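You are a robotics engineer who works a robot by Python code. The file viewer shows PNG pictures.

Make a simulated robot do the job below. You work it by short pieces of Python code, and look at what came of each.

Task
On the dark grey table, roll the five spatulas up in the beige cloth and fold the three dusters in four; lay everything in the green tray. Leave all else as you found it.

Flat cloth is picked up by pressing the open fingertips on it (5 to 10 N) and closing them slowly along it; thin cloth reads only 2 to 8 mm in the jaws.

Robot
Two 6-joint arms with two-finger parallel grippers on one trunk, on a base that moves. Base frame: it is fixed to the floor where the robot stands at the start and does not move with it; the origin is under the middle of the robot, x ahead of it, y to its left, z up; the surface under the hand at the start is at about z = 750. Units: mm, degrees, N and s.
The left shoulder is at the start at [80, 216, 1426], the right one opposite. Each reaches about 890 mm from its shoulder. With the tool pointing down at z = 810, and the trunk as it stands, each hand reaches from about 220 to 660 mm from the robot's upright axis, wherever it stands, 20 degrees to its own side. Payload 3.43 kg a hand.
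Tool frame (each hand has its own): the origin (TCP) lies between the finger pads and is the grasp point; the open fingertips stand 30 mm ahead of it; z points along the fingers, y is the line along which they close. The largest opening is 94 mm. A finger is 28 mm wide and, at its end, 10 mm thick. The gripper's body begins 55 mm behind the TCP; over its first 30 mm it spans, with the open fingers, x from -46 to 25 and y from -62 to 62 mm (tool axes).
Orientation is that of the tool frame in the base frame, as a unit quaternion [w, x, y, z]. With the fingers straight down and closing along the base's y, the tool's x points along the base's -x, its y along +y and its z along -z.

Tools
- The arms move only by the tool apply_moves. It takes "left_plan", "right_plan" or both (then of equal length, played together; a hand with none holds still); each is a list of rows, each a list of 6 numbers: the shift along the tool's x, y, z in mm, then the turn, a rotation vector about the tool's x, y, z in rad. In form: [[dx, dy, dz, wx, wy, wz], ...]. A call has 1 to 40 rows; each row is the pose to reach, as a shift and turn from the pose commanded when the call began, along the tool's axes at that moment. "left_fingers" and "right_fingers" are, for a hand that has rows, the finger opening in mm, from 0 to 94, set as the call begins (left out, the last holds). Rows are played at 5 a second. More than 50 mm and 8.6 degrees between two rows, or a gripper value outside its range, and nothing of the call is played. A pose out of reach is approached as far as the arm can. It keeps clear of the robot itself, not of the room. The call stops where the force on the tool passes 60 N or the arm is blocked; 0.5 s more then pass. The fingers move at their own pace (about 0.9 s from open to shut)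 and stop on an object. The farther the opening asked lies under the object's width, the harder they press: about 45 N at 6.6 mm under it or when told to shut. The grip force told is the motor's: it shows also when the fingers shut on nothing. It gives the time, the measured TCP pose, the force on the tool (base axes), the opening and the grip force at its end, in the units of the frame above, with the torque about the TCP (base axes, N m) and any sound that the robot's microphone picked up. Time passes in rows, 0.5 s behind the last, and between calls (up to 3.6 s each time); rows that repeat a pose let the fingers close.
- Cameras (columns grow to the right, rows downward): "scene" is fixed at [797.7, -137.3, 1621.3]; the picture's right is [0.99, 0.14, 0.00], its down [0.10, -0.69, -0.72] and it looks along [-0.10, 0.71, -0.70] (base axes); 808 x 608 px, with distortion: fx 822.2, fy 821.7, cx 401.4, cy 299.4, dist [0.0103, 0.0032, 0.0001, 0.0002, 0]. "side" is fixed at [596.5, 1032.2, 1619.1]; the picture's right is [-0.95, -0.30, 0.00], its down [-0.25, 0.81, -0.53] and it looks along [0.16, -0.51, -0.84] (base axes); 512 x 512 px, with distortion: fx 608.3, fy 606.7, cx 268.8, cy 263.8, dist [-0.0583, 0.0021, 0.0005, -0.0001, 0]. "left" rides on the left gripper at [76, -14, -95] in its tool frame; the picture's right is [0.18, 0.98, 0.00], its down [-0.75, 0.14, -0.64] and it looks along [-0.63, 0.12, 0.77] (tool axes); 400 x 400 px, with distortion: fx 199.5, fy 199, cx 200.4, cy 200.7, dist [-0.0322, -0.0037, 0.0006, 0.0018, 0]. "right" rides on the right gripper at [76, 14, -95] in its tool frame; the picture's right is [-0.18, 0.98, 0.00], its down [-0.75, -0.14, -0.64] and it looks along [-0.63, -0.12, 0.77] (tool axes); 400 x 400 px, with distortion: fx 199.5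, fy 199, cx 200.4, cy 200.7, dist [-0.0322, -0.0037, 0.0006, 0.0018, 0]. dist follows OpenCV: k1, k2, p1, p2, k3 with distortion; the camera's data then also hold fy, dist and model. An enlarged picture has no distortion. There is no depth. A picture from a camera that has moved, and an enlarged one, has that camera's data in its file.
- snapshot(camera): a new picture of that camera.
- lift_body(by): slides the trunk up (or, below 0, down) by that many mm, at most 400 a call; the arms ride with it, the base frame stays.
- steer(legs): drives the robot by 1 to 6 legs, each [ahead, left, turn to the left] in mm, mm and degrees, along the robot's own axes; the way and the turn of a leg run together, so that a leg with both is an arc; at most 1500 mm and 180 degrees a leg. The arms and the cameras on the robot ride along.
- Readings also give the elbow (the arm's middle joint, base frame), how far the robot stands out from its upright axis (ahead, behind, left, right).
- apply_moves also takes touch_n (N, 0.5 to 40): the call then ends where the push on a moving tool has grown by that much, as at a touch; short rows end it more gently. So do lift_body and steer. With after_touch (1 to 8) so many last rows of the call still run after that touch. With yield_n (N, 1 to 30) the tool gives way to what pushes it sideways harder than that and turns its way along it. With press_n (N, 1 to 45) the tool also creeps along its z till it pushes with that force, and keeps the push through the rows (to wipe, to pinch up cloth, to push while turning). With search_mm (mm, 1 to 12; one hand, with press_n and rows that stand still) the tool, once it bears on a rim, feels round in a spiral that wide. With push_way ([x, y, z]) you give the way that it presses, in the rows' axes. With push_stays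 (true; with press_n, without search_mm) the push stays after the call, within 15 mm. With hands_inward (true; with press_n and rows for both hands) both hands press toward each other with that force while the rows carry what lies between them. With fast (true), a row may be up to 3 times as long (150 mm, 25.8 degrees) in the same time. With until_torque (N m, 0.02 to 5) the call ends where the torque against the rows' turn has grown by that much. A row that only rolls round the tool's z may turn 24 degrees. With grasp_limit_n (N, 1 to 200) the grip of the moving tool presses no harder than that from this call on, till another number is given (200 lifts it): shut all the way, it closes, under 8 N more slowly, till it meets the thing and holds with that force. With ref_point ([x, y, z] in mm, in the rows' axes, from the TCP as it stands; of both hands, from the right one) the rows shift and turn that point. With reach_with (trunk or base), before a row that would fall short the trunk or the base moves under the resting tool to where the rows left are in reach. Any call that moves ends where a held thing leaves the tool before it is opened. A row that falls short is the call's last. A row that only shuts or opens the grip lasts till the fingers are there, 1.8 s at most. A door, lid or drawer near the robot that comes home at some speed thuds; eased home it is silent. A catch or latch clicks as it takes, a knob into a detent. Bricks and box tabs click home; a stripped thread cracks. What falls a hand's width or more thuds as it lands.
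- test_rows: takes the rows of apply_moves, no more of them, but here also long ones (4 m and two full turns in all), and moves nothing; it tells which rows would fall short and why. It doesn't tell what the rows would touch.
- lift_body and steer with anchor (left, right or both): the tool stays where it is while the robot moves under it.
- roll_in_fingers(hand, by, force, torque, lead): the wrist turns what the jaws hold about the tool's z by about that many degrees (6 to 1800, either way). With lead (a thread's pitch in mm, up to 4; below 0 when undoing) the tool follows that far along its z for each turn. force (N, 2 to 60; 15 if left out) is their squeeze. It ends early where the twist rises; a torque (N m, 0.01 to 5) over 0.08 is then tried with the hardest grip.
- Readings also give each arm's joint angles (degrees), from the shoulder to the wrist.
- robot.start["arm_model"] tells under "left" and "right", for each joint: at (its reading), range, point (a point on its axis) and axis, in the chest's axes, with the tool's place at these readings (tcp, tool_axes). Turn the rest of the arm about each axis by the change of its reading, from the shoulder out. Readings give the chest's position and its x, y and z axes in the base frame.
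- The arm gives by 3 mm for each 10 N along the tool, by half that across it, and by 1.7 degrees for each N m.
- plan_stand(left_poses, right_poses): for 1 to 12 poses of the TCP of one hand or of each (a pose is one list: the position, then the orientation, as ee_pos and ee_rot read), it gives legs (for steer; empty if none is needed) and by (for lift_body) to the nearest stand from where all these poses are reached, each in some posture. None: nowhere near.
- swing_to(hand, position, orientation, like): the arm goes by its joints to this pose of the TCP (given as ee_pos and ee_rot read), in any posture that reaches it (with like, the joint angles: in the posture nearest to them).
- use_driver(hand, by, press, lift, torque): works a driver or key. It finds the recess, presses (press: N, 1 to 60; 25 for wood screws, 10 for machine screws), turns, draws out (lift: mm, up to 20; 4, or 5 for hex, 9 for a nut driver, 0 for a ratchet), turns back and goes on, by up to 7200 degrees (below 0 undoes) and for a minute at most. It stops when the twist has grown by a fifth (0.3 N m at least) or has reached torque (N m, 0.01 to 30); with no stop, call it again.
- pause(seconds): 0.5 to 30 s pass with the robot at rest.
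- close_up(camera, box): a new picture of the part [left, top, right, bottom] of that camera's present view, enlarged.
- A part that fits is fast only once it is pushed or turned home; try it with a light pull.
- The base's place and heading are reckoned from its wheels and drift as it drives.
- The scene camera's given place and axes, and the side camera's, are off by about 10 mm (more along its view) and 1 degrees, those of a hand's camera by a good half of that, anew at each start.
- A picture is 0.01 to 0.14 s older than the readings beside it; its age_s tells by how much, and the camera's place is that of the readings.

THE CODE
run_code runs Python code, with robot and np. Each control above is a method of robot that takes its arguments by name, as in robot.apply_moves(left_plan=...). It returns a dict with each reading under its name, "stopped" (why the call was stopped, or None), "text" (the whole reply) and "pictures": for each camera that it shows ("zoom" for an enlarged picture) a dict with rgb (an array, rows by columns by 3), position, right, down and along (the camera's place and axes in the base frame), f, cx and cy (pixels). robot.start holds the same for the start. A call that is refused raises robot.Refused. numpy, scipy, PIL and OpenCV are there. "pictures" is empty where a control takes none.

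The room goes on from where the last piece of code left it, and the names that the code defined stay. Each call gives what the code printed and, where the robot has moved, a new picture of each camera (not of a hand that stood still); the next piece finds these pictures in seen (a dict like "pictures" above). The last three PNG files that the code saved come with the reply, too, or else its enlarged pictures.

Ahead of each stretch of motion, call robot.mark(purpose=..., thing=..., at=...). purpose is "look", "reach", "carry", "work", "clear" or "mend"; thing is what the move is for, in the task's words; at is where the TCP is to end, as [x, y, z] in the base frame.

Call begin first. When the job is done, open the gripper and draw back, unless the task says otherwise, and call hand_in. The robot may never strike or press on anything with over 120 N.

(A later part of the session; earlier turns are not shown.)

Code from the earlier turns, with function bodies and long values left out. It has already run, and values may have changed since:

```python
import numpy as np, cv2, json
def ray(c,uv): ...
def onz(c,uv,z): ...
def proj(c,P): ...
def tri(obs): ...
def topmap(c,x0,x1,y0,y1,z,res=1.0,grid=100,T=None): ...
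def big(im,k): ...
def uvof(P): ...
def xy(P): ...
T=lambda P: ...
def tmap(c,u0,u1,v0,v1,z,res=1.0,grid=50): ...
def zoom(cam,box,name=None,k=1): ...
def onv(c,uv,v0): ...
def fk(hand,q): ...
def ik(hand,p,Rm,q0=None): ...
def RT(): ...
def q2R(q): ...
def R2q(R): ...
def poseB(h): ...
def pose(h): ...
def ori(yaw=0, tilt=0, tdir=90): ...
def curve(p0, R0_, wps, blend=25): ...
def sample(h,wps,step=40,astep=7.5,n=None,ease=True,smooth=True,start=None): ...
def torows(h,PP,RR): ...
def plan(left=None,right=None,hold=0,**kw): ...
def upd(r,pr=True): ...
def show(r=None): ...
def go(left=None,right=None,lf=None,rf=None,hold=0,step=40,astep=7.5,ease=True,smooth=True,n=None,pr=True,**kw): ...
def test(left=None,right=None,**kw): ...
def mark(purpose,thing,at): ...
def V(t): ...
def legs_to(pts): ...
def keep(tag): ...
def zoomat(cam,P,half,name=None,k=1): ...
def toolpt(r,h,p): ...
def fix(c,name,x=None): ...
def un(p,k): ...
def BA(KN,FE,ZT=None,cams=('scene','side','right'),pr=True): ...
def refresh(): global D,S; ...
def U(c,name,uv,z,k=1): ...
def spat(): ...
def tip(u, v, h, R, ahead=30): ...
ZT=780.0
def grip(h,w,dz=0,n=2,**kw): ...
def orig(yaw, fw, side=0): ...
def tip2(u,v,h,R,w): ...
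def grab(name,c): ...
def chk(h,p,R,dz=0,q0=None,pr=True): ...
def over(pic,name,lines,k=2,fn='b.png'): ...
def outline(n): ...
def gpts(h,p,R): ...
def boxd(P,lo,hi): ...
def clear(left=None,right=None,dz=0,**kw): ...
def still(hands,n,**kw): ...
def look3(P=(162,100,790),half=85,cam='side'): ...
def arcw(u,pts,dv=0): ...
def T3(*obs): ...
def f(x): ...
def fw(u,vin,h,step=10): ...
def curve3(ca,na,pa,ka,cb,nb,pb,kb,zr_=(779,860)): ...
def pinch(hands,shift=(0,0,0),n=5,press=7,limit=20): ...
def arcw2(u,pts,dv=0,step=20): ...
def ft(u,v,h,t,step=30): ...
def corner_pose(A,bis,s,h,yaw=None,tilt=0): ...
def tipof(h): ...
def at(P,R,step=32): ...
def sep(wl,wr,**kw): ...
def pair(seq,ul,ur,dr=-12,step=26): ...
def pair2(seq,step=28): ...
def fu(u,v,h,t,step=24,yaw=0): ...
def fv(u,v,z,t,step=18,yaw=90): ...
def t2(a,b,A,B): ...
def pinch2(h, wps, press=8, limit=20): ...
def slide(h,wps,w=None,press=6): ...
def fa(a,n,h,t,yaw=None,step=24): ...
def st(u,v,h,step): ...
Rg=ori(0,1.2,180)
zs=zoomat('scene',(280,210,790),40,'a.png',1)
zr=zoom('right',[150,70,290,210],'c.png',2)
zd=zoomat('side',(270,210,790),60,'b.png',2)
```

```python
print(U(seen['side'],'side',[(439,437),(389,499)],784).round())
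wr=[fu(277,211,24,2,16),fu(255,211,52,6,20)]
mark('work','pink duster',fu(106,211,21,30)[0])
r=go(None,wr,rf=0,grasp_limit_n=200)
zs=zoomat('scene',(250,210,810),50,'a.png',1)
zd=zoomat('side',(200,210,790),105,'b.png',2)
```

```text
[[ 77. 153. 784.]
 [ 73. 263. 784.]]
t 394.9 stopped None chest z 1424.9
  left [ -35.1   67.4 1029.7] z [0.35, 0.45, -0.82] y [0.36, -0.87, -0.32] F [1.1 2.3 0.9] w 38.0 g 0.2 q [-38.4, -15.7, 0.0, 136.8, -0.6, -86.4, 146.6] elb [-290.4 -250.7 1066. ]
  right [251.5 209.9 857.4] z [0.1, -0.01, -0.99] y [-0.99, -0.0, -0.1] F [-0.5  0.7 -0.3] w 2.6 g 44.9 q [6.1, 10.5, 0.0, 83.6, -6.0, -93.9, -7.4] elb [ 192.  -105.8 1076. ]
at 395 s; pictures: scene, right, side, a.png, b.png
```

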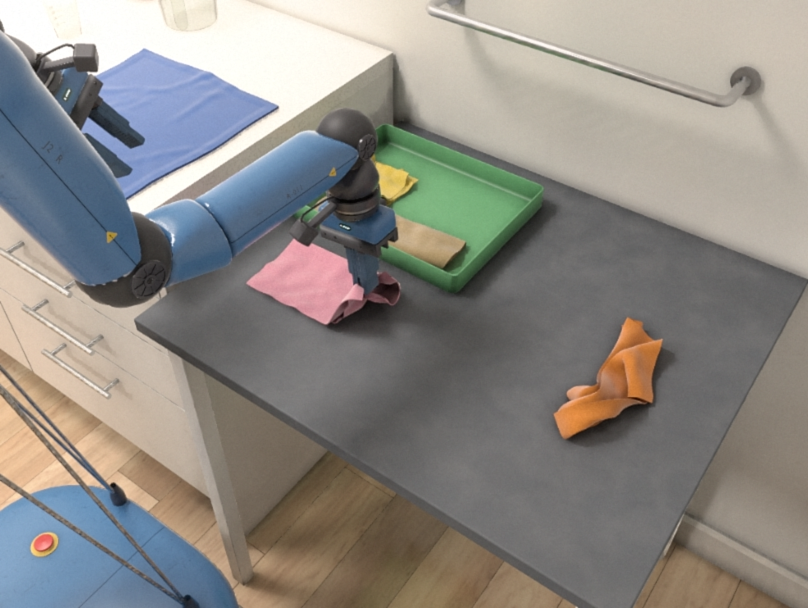

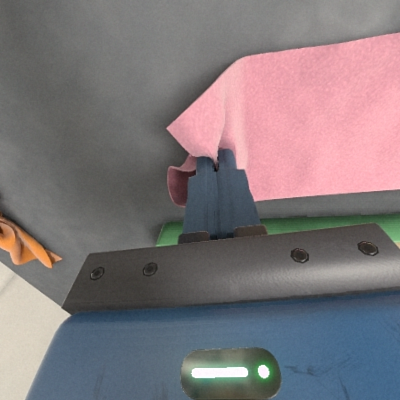

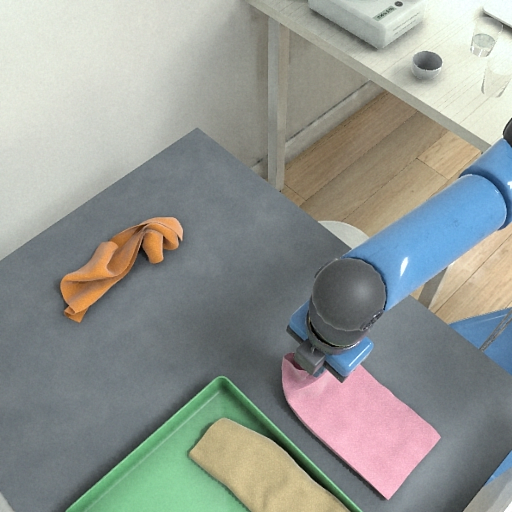

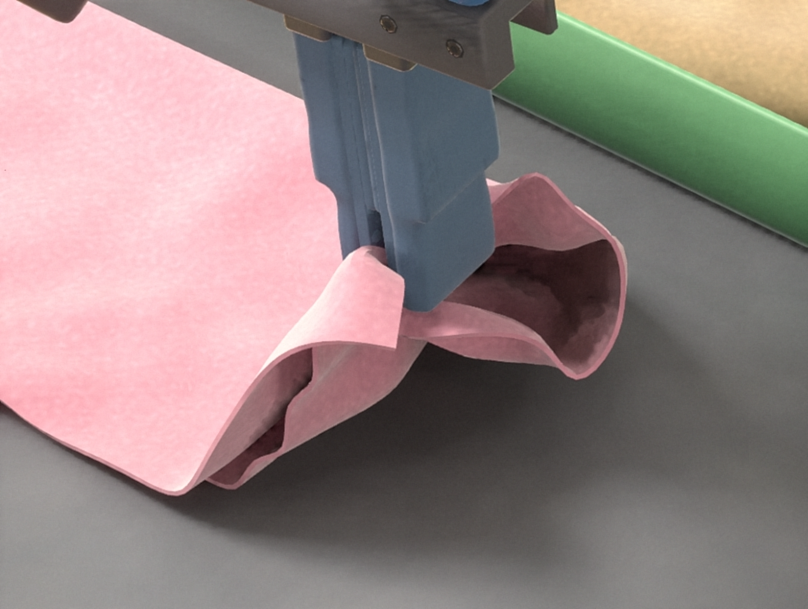

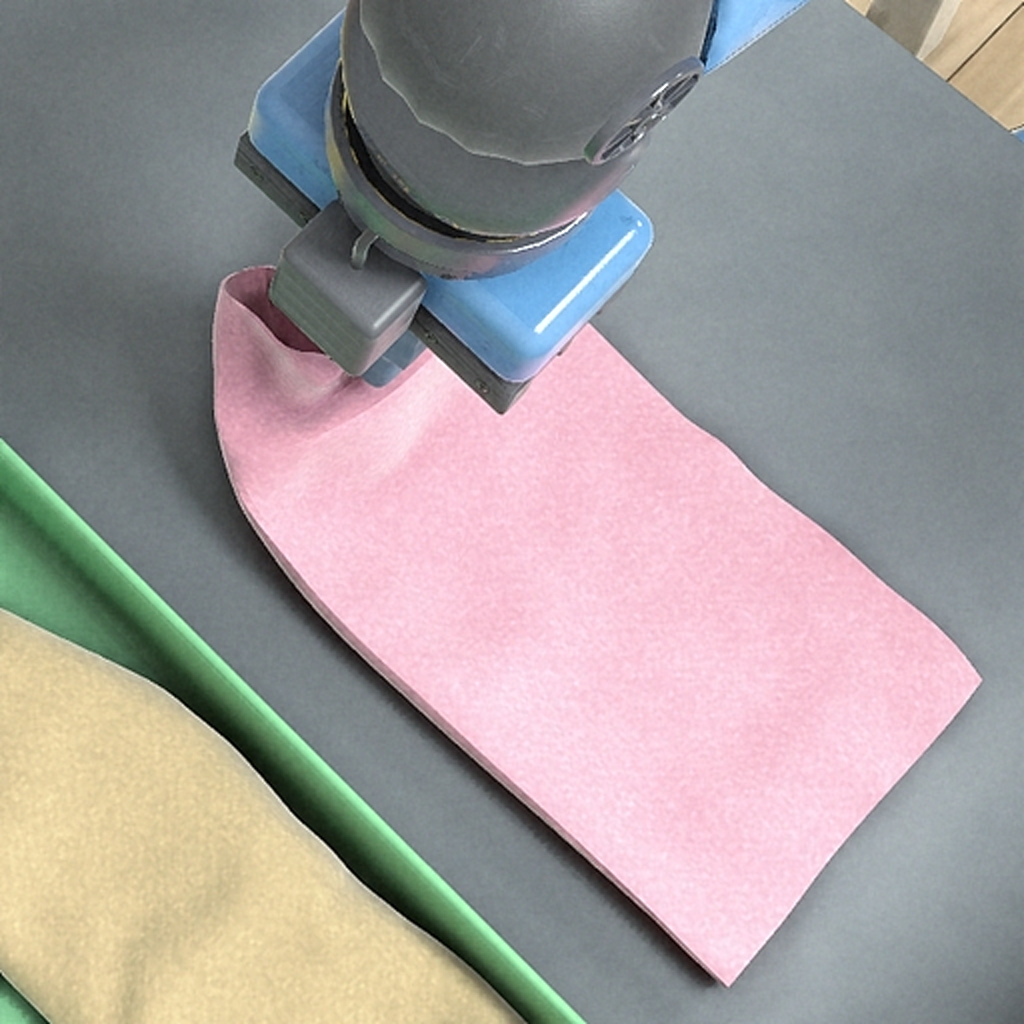

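```python
wr=[fu(212,210,70,14,26),fu(160,209,62,23,26),fu(122,208,38,30,24),fu(104,208,21,33,16)]
clear(None,wr)
t_=robot.test_rows(**plan(None,wr))['text'];print(t_[:400])
if 'every row' in t_:
    r=go(None,wr)
    zs=zoomat('scene',(140,210,800),60,'a.png',1)
    zd=zoomat('side',(135,210,790),70,'b.png',2)
    zr=zoom('right',[90,40,330,280],'c.png',2)
```

```text
{'right ik': 0, 'right j6': -99, 'right j7': 28, 'right table': 53, 'right counter': 1, 'arms': 10}
every row is in reach
t 397.2 stopped None chest z 1424.9
  left [ -34.9   67.5 1029.5] z [0.35, 0.45, -0.82] y [0.36, -0.87, -0.32] F [0.8 2.4 0.9] w 38.0 g 0.1 q [-38.4, -15.7, 0.0, 136.8, -0.6, -86.3, 146.6] elb [-290.4 -250.7 1066. ]
  right [ 88.1 208.7 826.4] z [0.54, -0.0, -0.84] y [-0.84, 0.0, -0.54] F [-1.4  3.3 -0.7] w 2.6 g 45.5 q [-26.7, 20.0, 0.0, 58.9, -29.1, -94.0, 27.9] elb [ 111.  -65. 1097.]
at 397 s; pictures: scene, right, side, a.png, b.png, c.png
```

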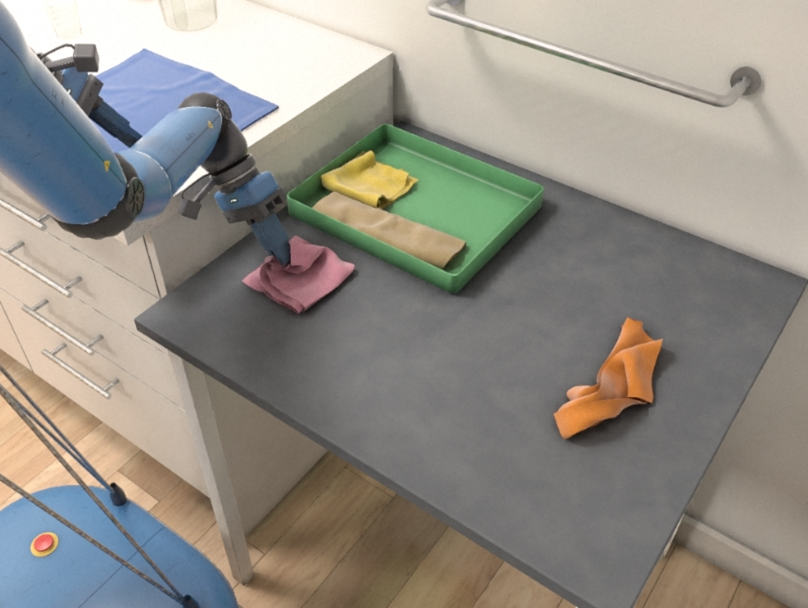

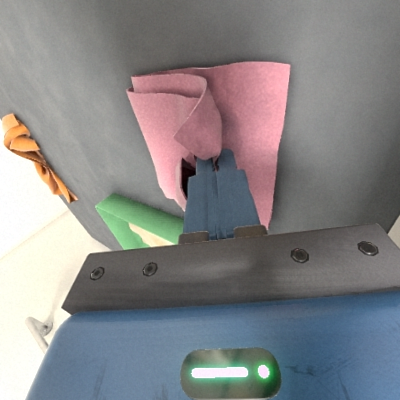

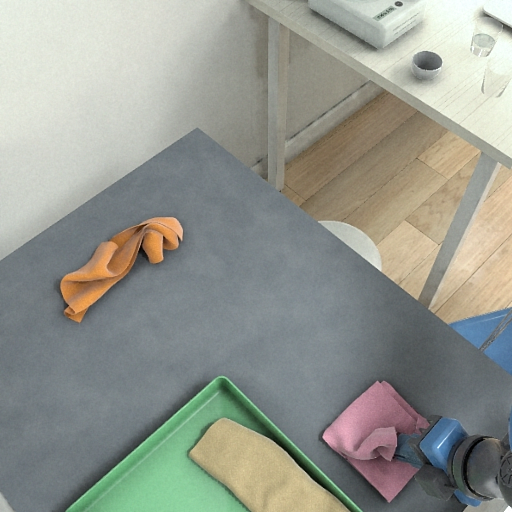

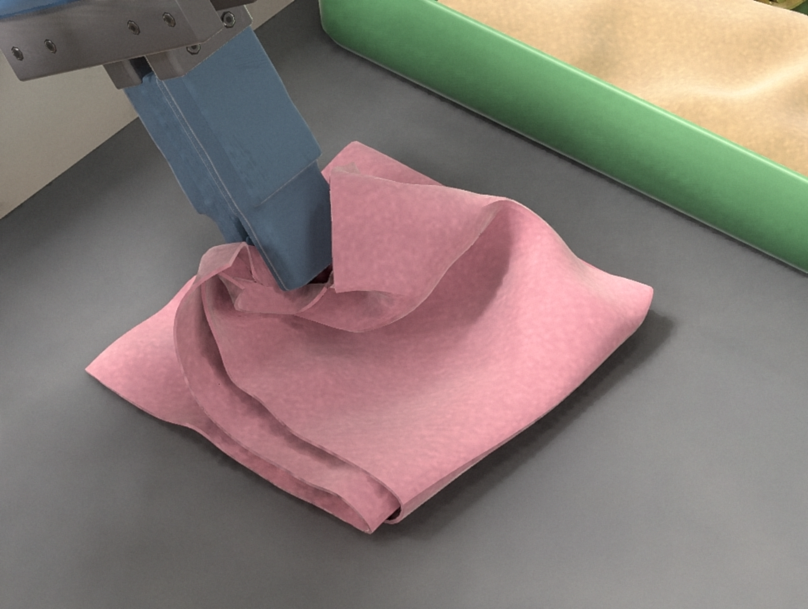

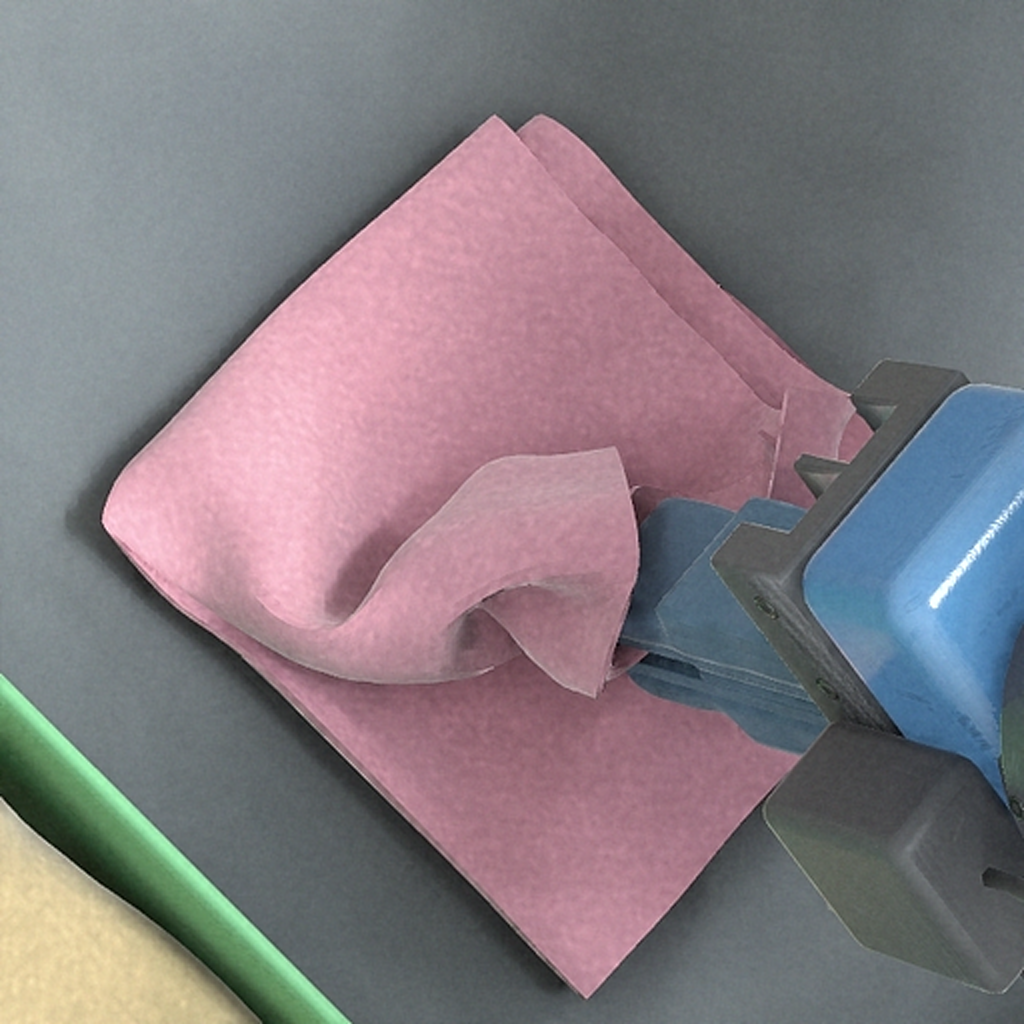

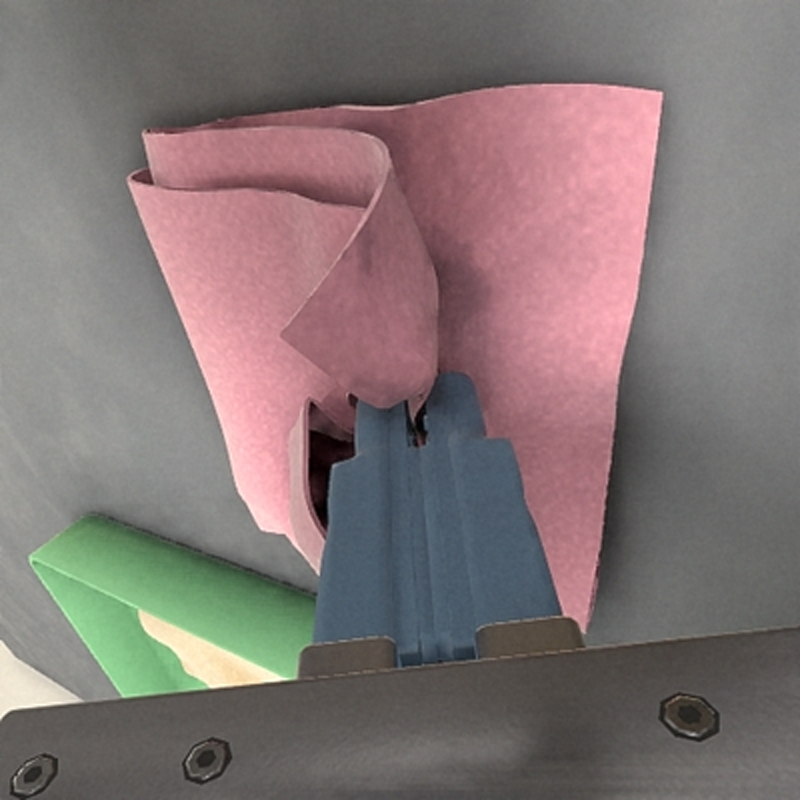

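```python
print('fold',T3((zs,'scene',(398,517),1),(zd,'side',(497,116),2)),T3((zs,'scene',(652,295),1),(zd,'side',(104,520),2)))
print('left end',T3((zs,'scene',(85,371),1),(zr,'right',(662,92),2)),T3((zs,'scene',(356,141),1),(zd,'side',(586,997),2)))
wr=[fu(102,208,27,29,3.5),fu(94,208,48,19,14),fu(105,208,82,8,24),fu(165,209,75,0,26)]
c_=clear(None,wr)
t_=robot.test_rows(**plan(None,wr))['text'];print(t_[:400])
```

```text
fold (array([187. , 150.9, 788.6]), [0.6, 0.6]) (array([187.8, 265.6, 789.7]), [0.2, 0.2])
left end (array([ 64.9, 151.3, 778.9]), [1.3, 1.3]) (array([ 70.3, 267.5, 790.6]), [0.4, 0.4])
{'right ik': 0, 'right j6': -102, 'right j7': 27, 'right counter': 3, 'right table': 55, 'arms': 13}
every row is in reach
at 397 s; pictures: scene, side
```

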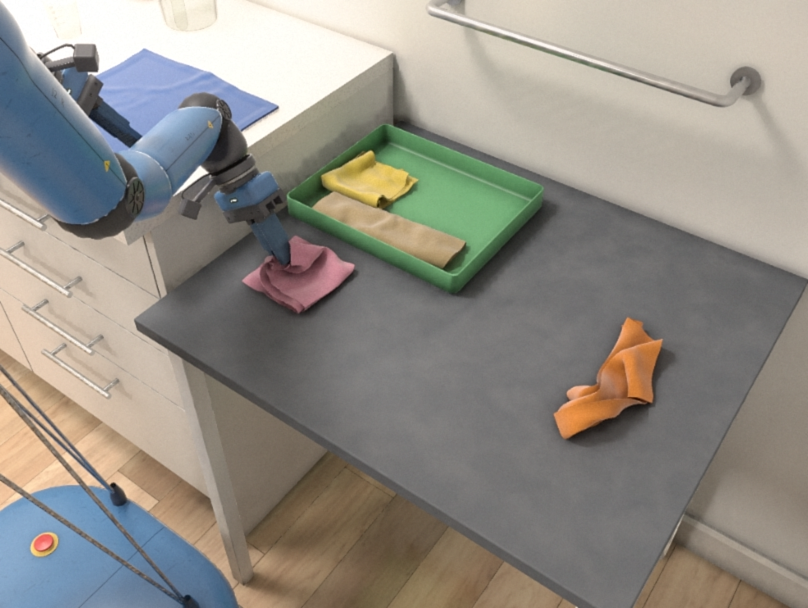

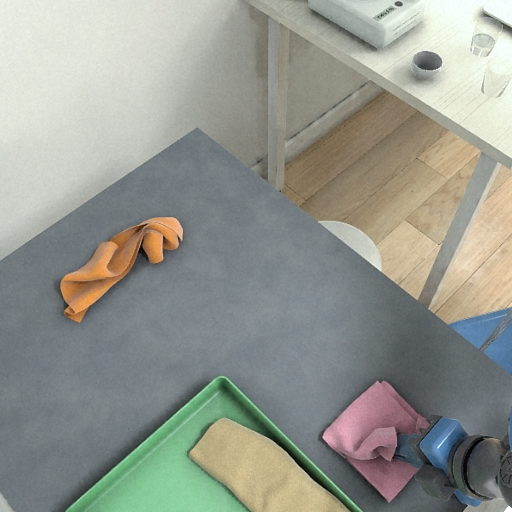

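```python
mark('clear','pink duster',wr[-1][0])
r=go(None,wr,rf=30)
zs=zoomat('scene',(135,210,800),60,'a.png',1)
zd=zoomat('side',(135,210,790),70,'b.png',2)
zr=zoom('right',[150,70,370,290],'c.png',2)
```

```text
t 399.4 stopped None chest z 1424.9
  left [ -34.6   67.4 1029.5] z [0.35, 0.45, -0.82] y [0.36, -0.87, -0.32] F [0.9 2.3 0.9] w 38.0 g 0.1 q [-38.4, -15.7, 0.0, 136.8, -0.6, -86.3, 146.6] elb [-290.4 -250.7 1066. ]
  right [165.1 208.9 884.5] z [0.0, -0.0, -1.0] y [-1.0, -0.0, -0.0] F [-2.5  0.4 -0.2] w 29.4 g 0.0 q [-2.9, 9.7, 0.0, 89.8, -0.2, -99.6, 2.1] elb [ 176.1 -110.  1074. ]
at 399 s; pictures: scene, right, side, a.png, b.png, c.png
```

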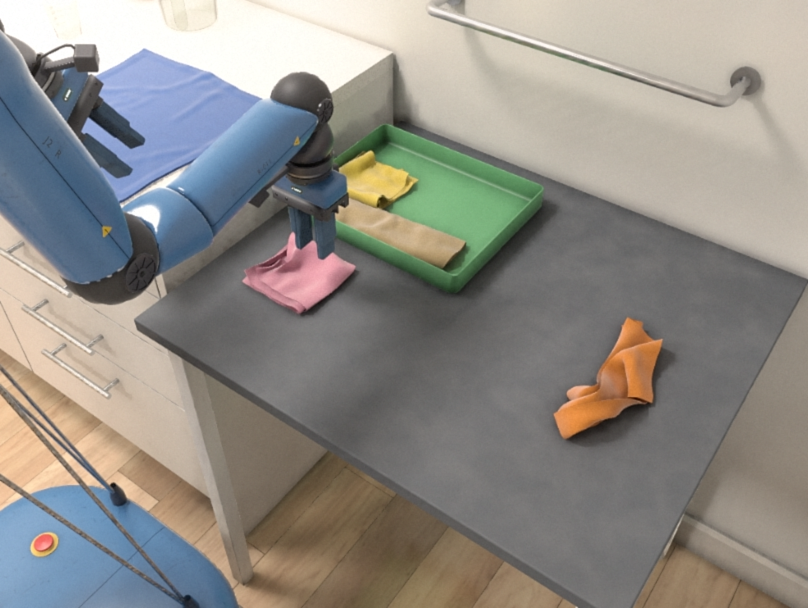

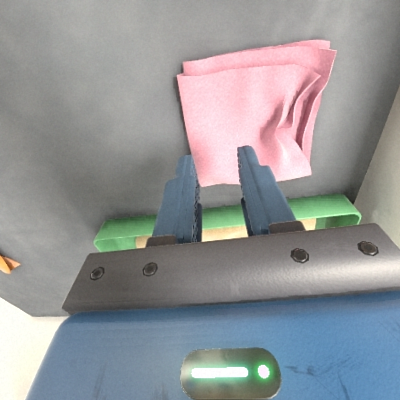

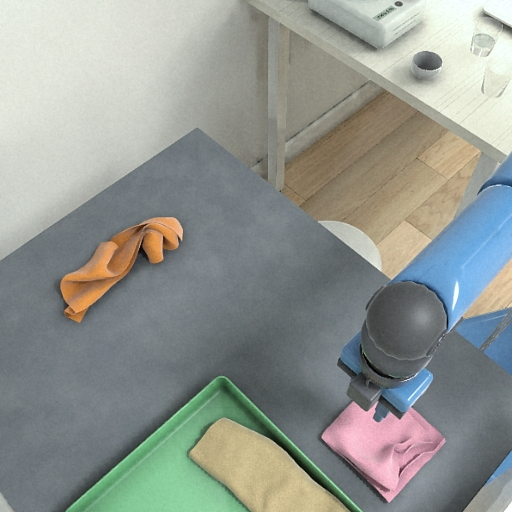

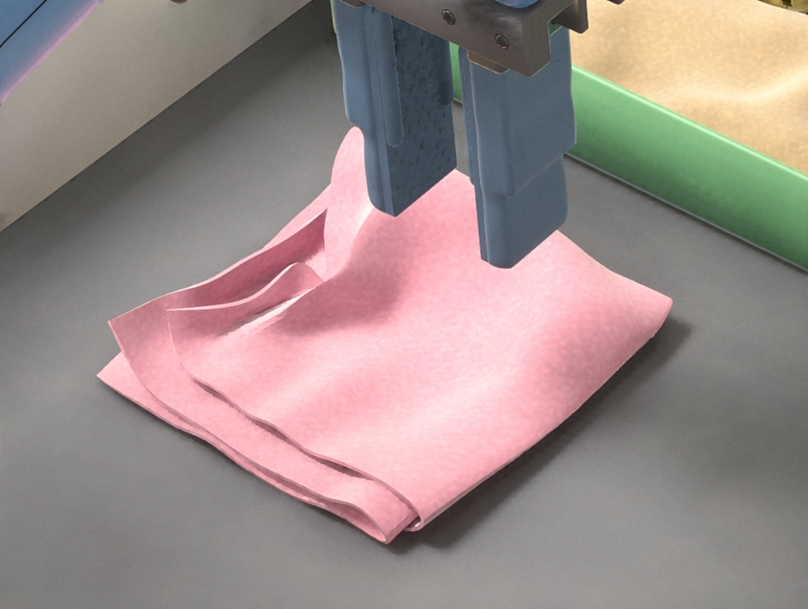

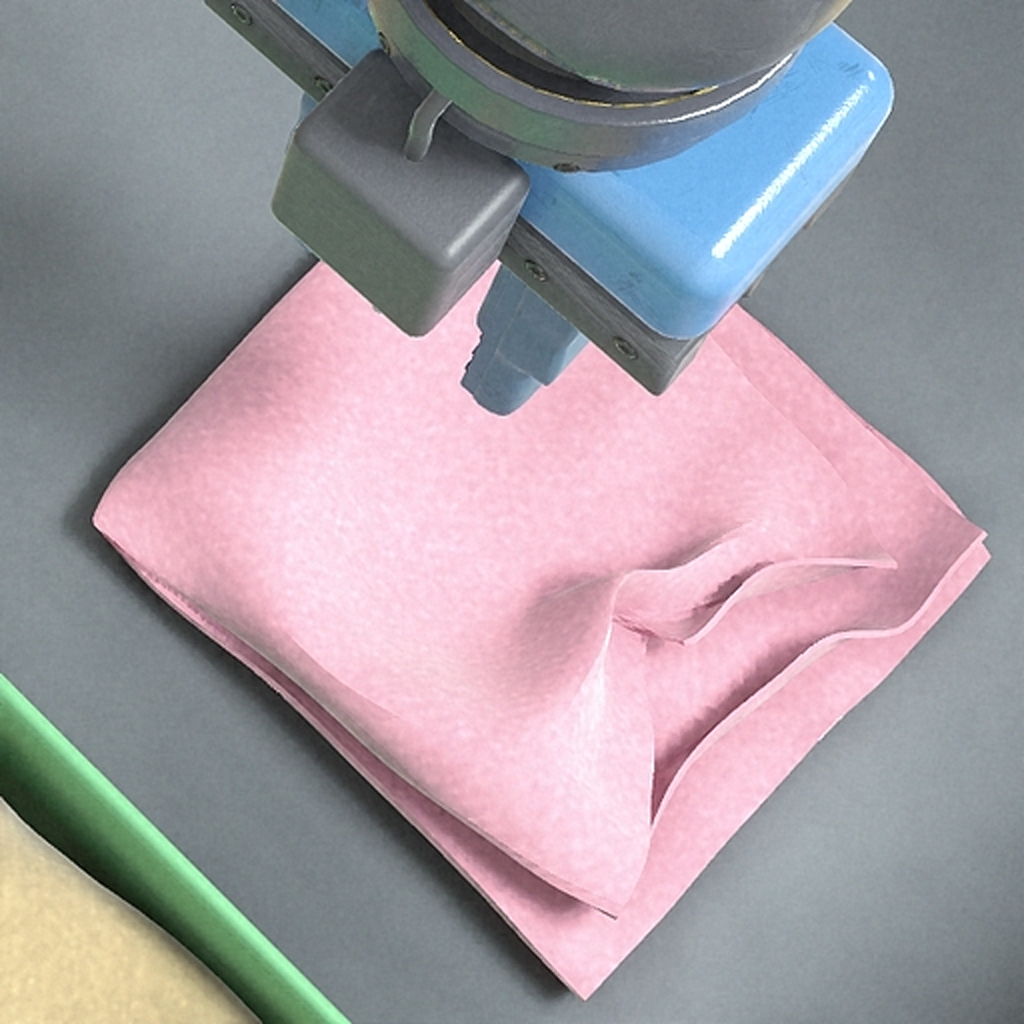

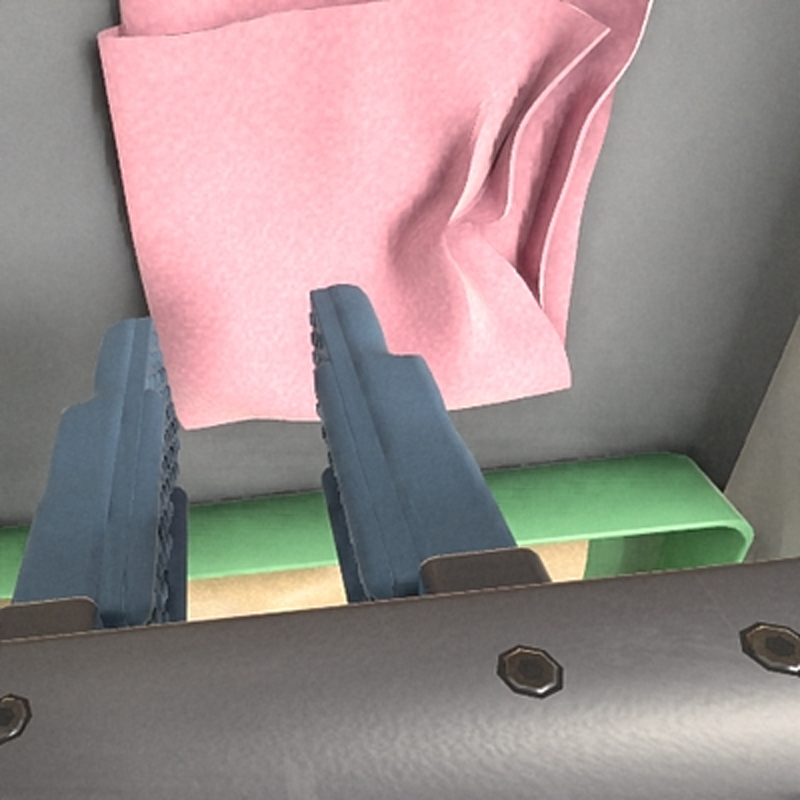

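```python
print(U(zr,'right',[(100,35),(110,120),(130,220),(148,310),(185,428)],788,2).round(1))
print(U(zd,'side',[(94,520),(130,462),(200,385),(260,322),(318,264)],788,2).round(1))
print(T3((zs,'scene',(388,540),1),(zr,'right',(118,0),2))[0] if False else U(zs,'scene',[(388,540),(420,528),(671,302),(97,375)],785).round())
print(tipof('right'))
```

```text
[[187.9 154.9 788. ]
 [190.  172.8 788. ]
 [190.6 197.8 788. ]
 [191.3 224.5 788. ]
 [188.  268.5 788. ]]
[[189.5 266.6 788. ]
 [192.1 253.7 788. ]
 [192.7 233.2 788. ]
 [192.8 215.8 788. ]
 [192.6 199.1 788. ]]
[[183. 144. 785.]
 [187. 153. 785.]
 [186. 270. 785.]
 [ 70. 146. 785.]]
[165.2 208.8 854.5]
at 399 s; pictures: none, as the robot has not moved
```

```python
Rg=ori(0,3.3,180)
mark('reach','pink duster',(171.5,208,812))
r=go(None,[at((171.5,208,ZT+14),Rg,22)],rf=48)
r=go(None,[at((171.5,208,ZT-2),Rg,5)],touch_n=6)
r=still(['right'],3,press_n=8)
print(tipof('right'))
zs=zoomat('scene',(160,205,795),40,'a.png',1)
zr=zoom('right',[120,50,320,250],'c.png',2)
```

```text
t 400.6 stopped None chest z 1424.9
  left [ -34.8   67.5 1029.5] z [0.35, 0.45, -0.82] y [0.36, -0.87, -0.32] F [0.9 2.3 0.9] w 38.0 g 0.0 q [-38.4, -15.7, 0.0, 136.8, -0.6, -86.3, 146.6] elb [-290.4 -250.7 1066. ]
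  right [173.1 208.5 823.6] z [-0.06, 0.0, -1.0] y [-1.0, -0.0, 0.06] F [-1.6 -0.3 -0.4] w 48.5 g 0.1 q [-0.1, 10.0, 0.0, 78.4, 3.2, -88.4, -0.8] elb [ 180.9 -108.5 1075. ]
t 402.2 stopped stopped in row 5 (right hand): the force on the tool changed by as much as was asked; the commanded pose now lies on the row's line, as far along as the tool got chest z 1424.9
  left [ -34.9   67.3 1029.5] z [0.35, 0.45, -0.82] y [0.36, -0.87, -0.32] F [0.8 2.5 0.9] w 38.0 g 0.0 q [-38.4, -15.7, 0.0, 136.8, -0.6, -86.3, 146.6] elb [-290.4 -250.7 1066. ]
  right [172.7 208.9 812.3] z [-0.06, 0.0, -1.0] y [-1.0, -0.0, 0.06] F [-0.7 -0.3  3.3] w 48.5 g 0.1 q [-0.2, 10.4, 0.0, 75.8, 3.2, -86.2, -0.9] elb [ 181.7 -105.8 1075. ]
t 402.9 stopped None chest z 1425.0
  left [ -34.8   66.9 1029.7] z [0.35, 0.45, -0.82] y [0.36, -0.87, -0.32] F [0.7 2.7 1. ] w 38.0 g 0.0 q [-38.4, -15.7, 0.0, 136.7, -0.6, -86.3, 146.6] elb [-290.4 -250.7 1066. ]
  right [172.6 208.5 811.9] z [-0.05, 0.0, -1.0] y [-1.0, -0.0, 0.05] F [-0.1  1.3  7.2] w 48.5 g 0.2 q [-0.2, 10.3, 0.0, 75.7, 3.1, -86.0, -0.8] elb [ 180.8 -106.2 1075. ]
[171.  208.6 781.9]
at 403 s; pictures: scene, right, side, a.png, c.png
```

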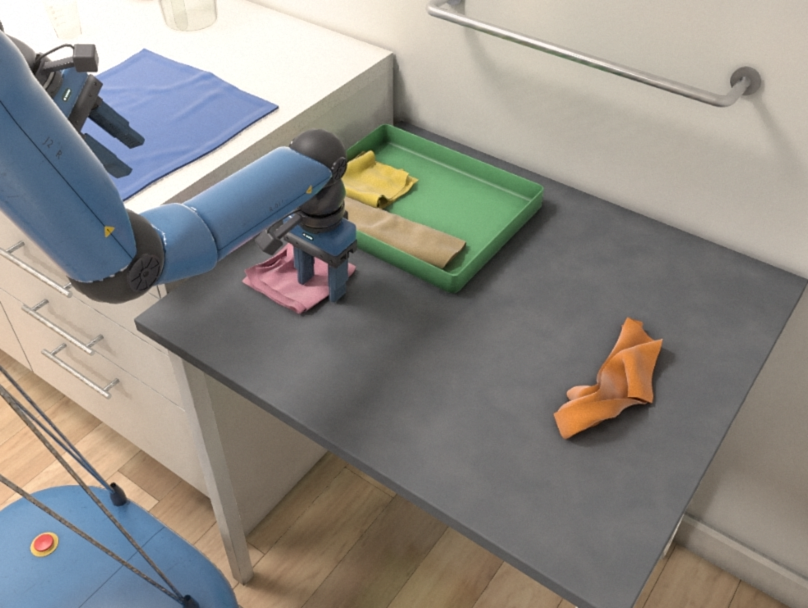

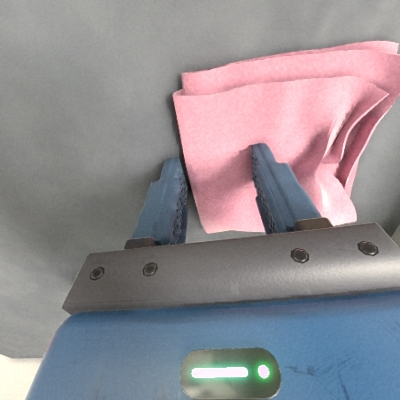

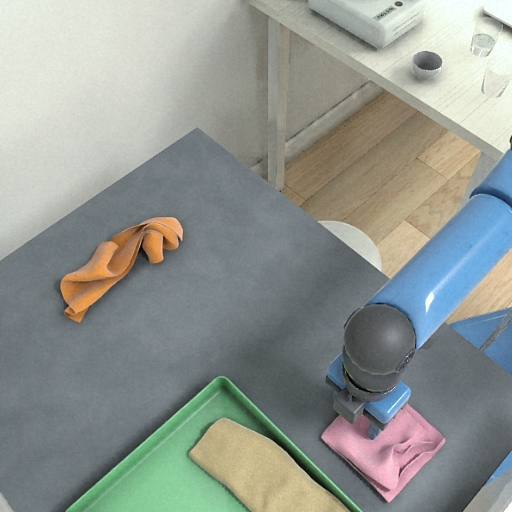

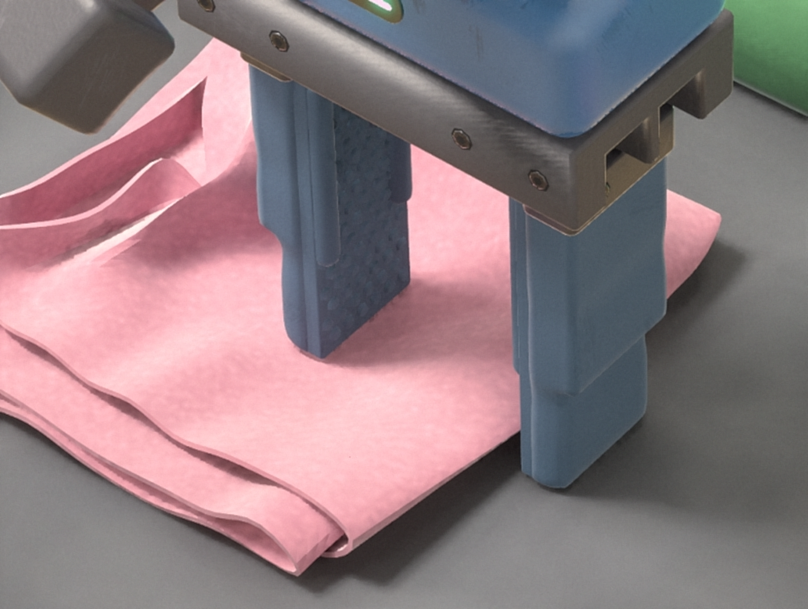

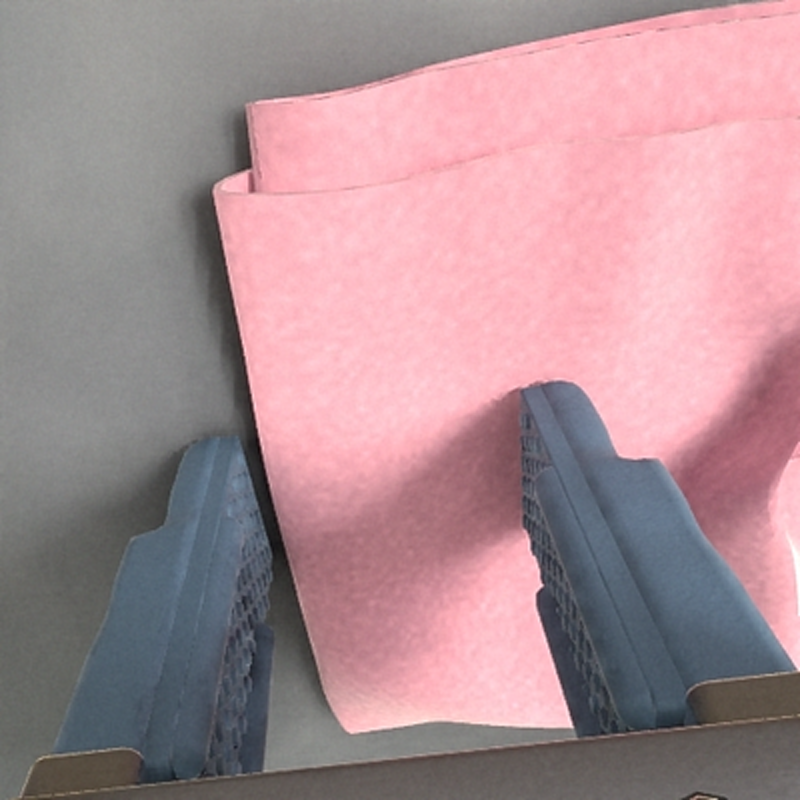

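```python
n=11
P0=tipof('right');PP=[];RR=[]
for i in range(n):
    f=min(1,(i+1)/(n-1));R_=ori(0,3.3+3*f,180)
    PP.append(P0+np.array([-17.5*f,0,0])-R_[:,2]*30);RR.append(R_)
r=upd(robot.apply_moves(right_plan=torows('right',np.array(PP),np.array(RR)),right_fingers=0,press_n=8,grasp_limit_n=20))
print(tipof('right'))
zs=zoomat('scene',(150,205,795),40,'a.png',1)
zr=zoom('right',[140,50,320,230],'c.png',2)
zd=zoomat('side',(135,210,790),70,'b.png',2)
```

```text
t 405.5 stopped None chest z 1425.0
  left [ -35.1   66.9 1029.8] z [0.35, 0.45, -0.82] y [0.36, -0.87, -0.32] F [1.3 3.1 0.7] w 38.0 g 0.0 q [-38.4, -15.7, 0.0, 136.8, -0.6, -86.3, 146.6] elb [-290.4 -250.7 1066. ]
  right [157.  208.8 812.3] z [-0.12, 0.0, -0.99] y [-0.99, 0.0, 0.12] F [-1.1 -2.7  7.1] w 12.2 g 11.9 q [-0.5, 10.5, 0.0, 75.4, 6.9, -85.9, -0.7] elb [ 180.3 -105.4 1075. ]
[153.4 208.9 782.5]
at 405 s; pictures: scene, right, side, a.png, c.png, b.png
```

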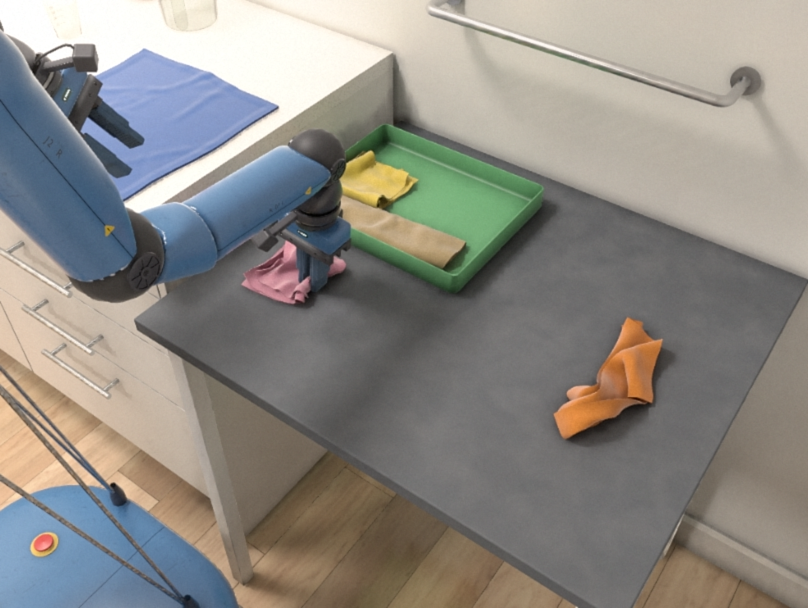

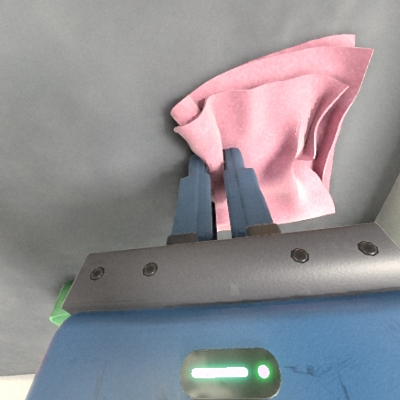

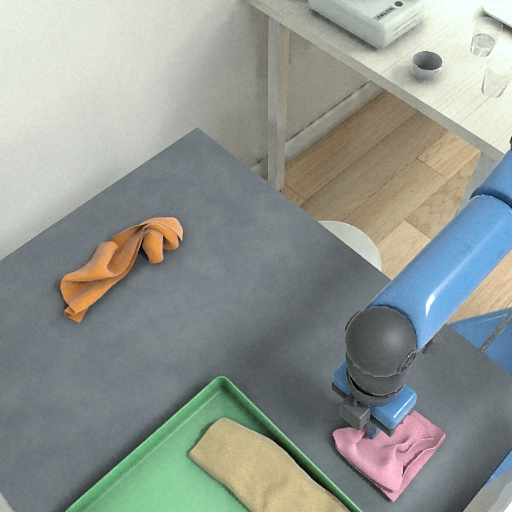

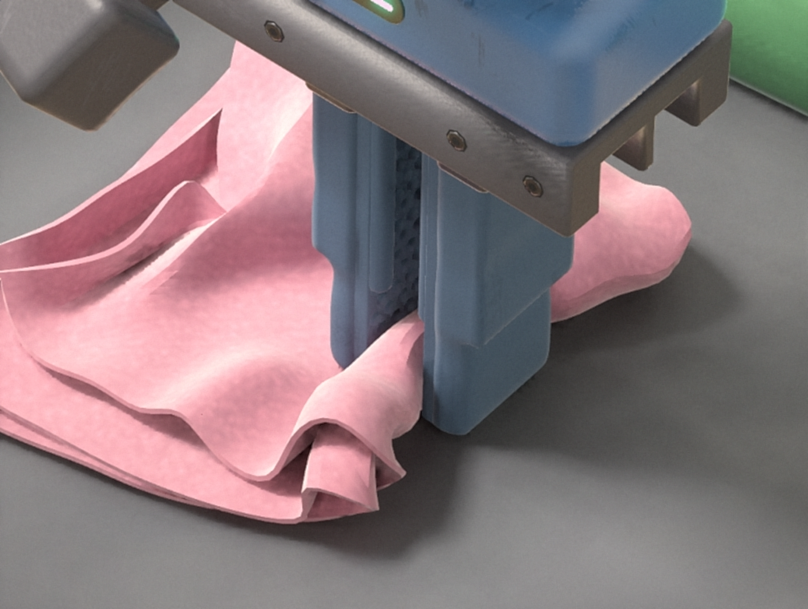

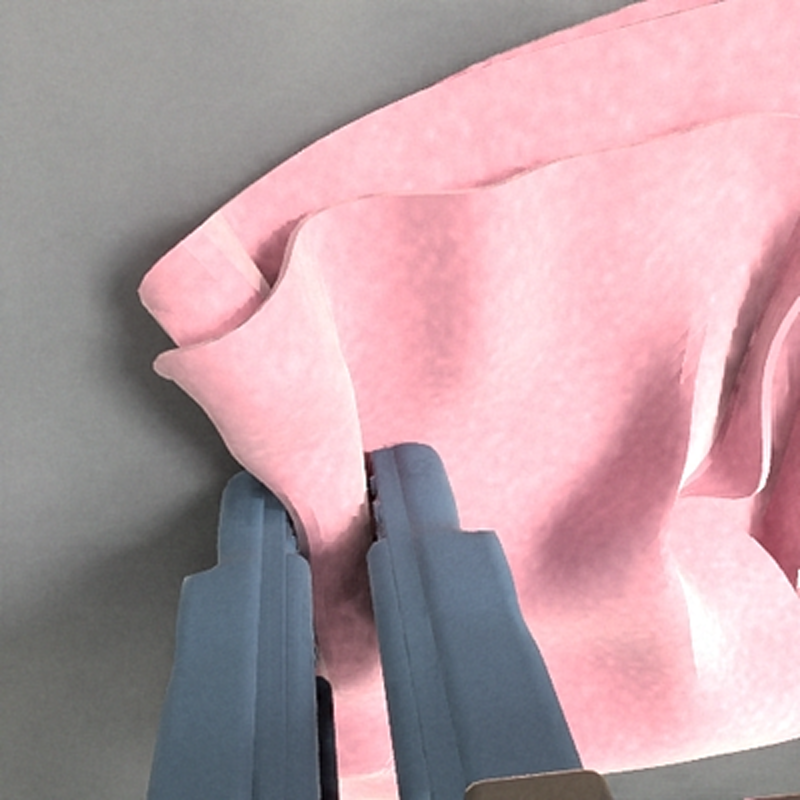

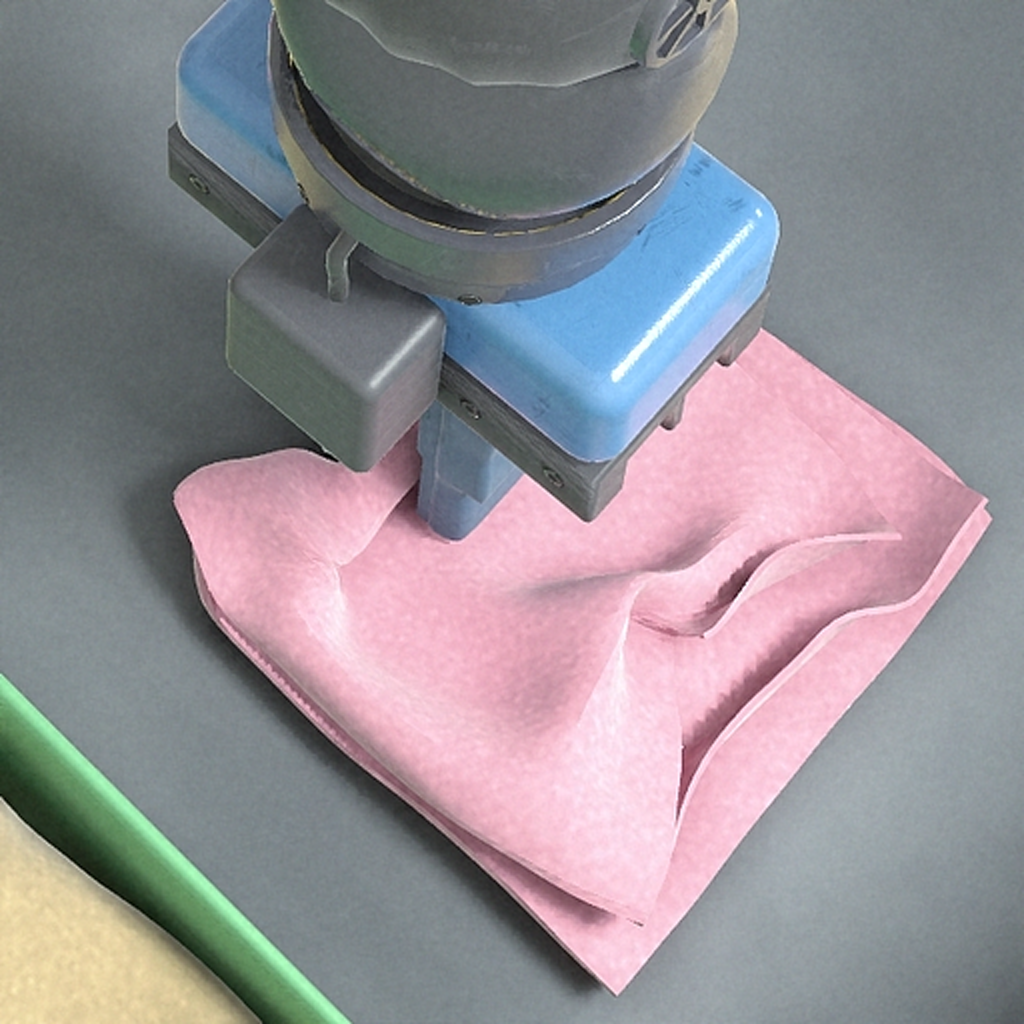

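```python
mark('carry','pink duster',(268,524,942))
r=still(['right'],2,right_fingers=0,grasp_limit_n=200)
r=go(None,[at((147,209,808),ori(0,12,180),14),at((135,209,838),ori(0,17,180),18)])
zs=zoomat('scene',(135,205,815),45,'a.png',1)
zr=zoom('right',[140,50,320,230],'c.png',2)
zd=zoomat('side',(135,210,800),70,'b.png',2)
```

```text
t 406.0 stopped None chest z 1425.0
  left [ -35.3   66.9 1029.7] z [0.35, 0.45, -0.82] y [0.36, -0.87, -0.32] F [1.3 3.2 0.7] w 38.0 g 0.1 q [-38.4, -15.7, 0.0, 136.8, -0.6, -86.3, 146.6] elb [-290.4 -250.7 1066. ]
  right [156.1 209.5 812.9] z [-0.12, 0.0, -0.99] y [-0.99, 0.0, 0.12] F [-1.2  0.3 10.5] w 4.6 g 10.7 q [-0.6, 10.5, 0.0, 75.5, 6.9, -85.9, -0.5] elb [ 180.3 -105.4 1076. ]
t 407.5 stopped None chest z 1424.9
  left [ -35.    67.2 1029.7] z [0.35, 0.45, -0.82] y [0.36, -0.87, -0.32] F [1.2 3.1 0.9] w 38.0 g 0.0 q [-38.4, -15.7, 0.0, 136.8, -0.6, -86.4, 146.6] elb [-290.4 -250.7 1066. ]
  right [144.3 207.5 863.1] z [-0.29, 0.0, -0.96] y [-0.96, 0.0, 0.29] F [-1.7  0.1 -1.4] w 4.3 g 8.0 q [2.5, 9.4, 0.0, 84.7, 16.8, -94.8, -1.8] elb [ 186.  -111.4 1074. ]
at 407 s; pictures: scene, right, side, a.png, c.png, b.png
```

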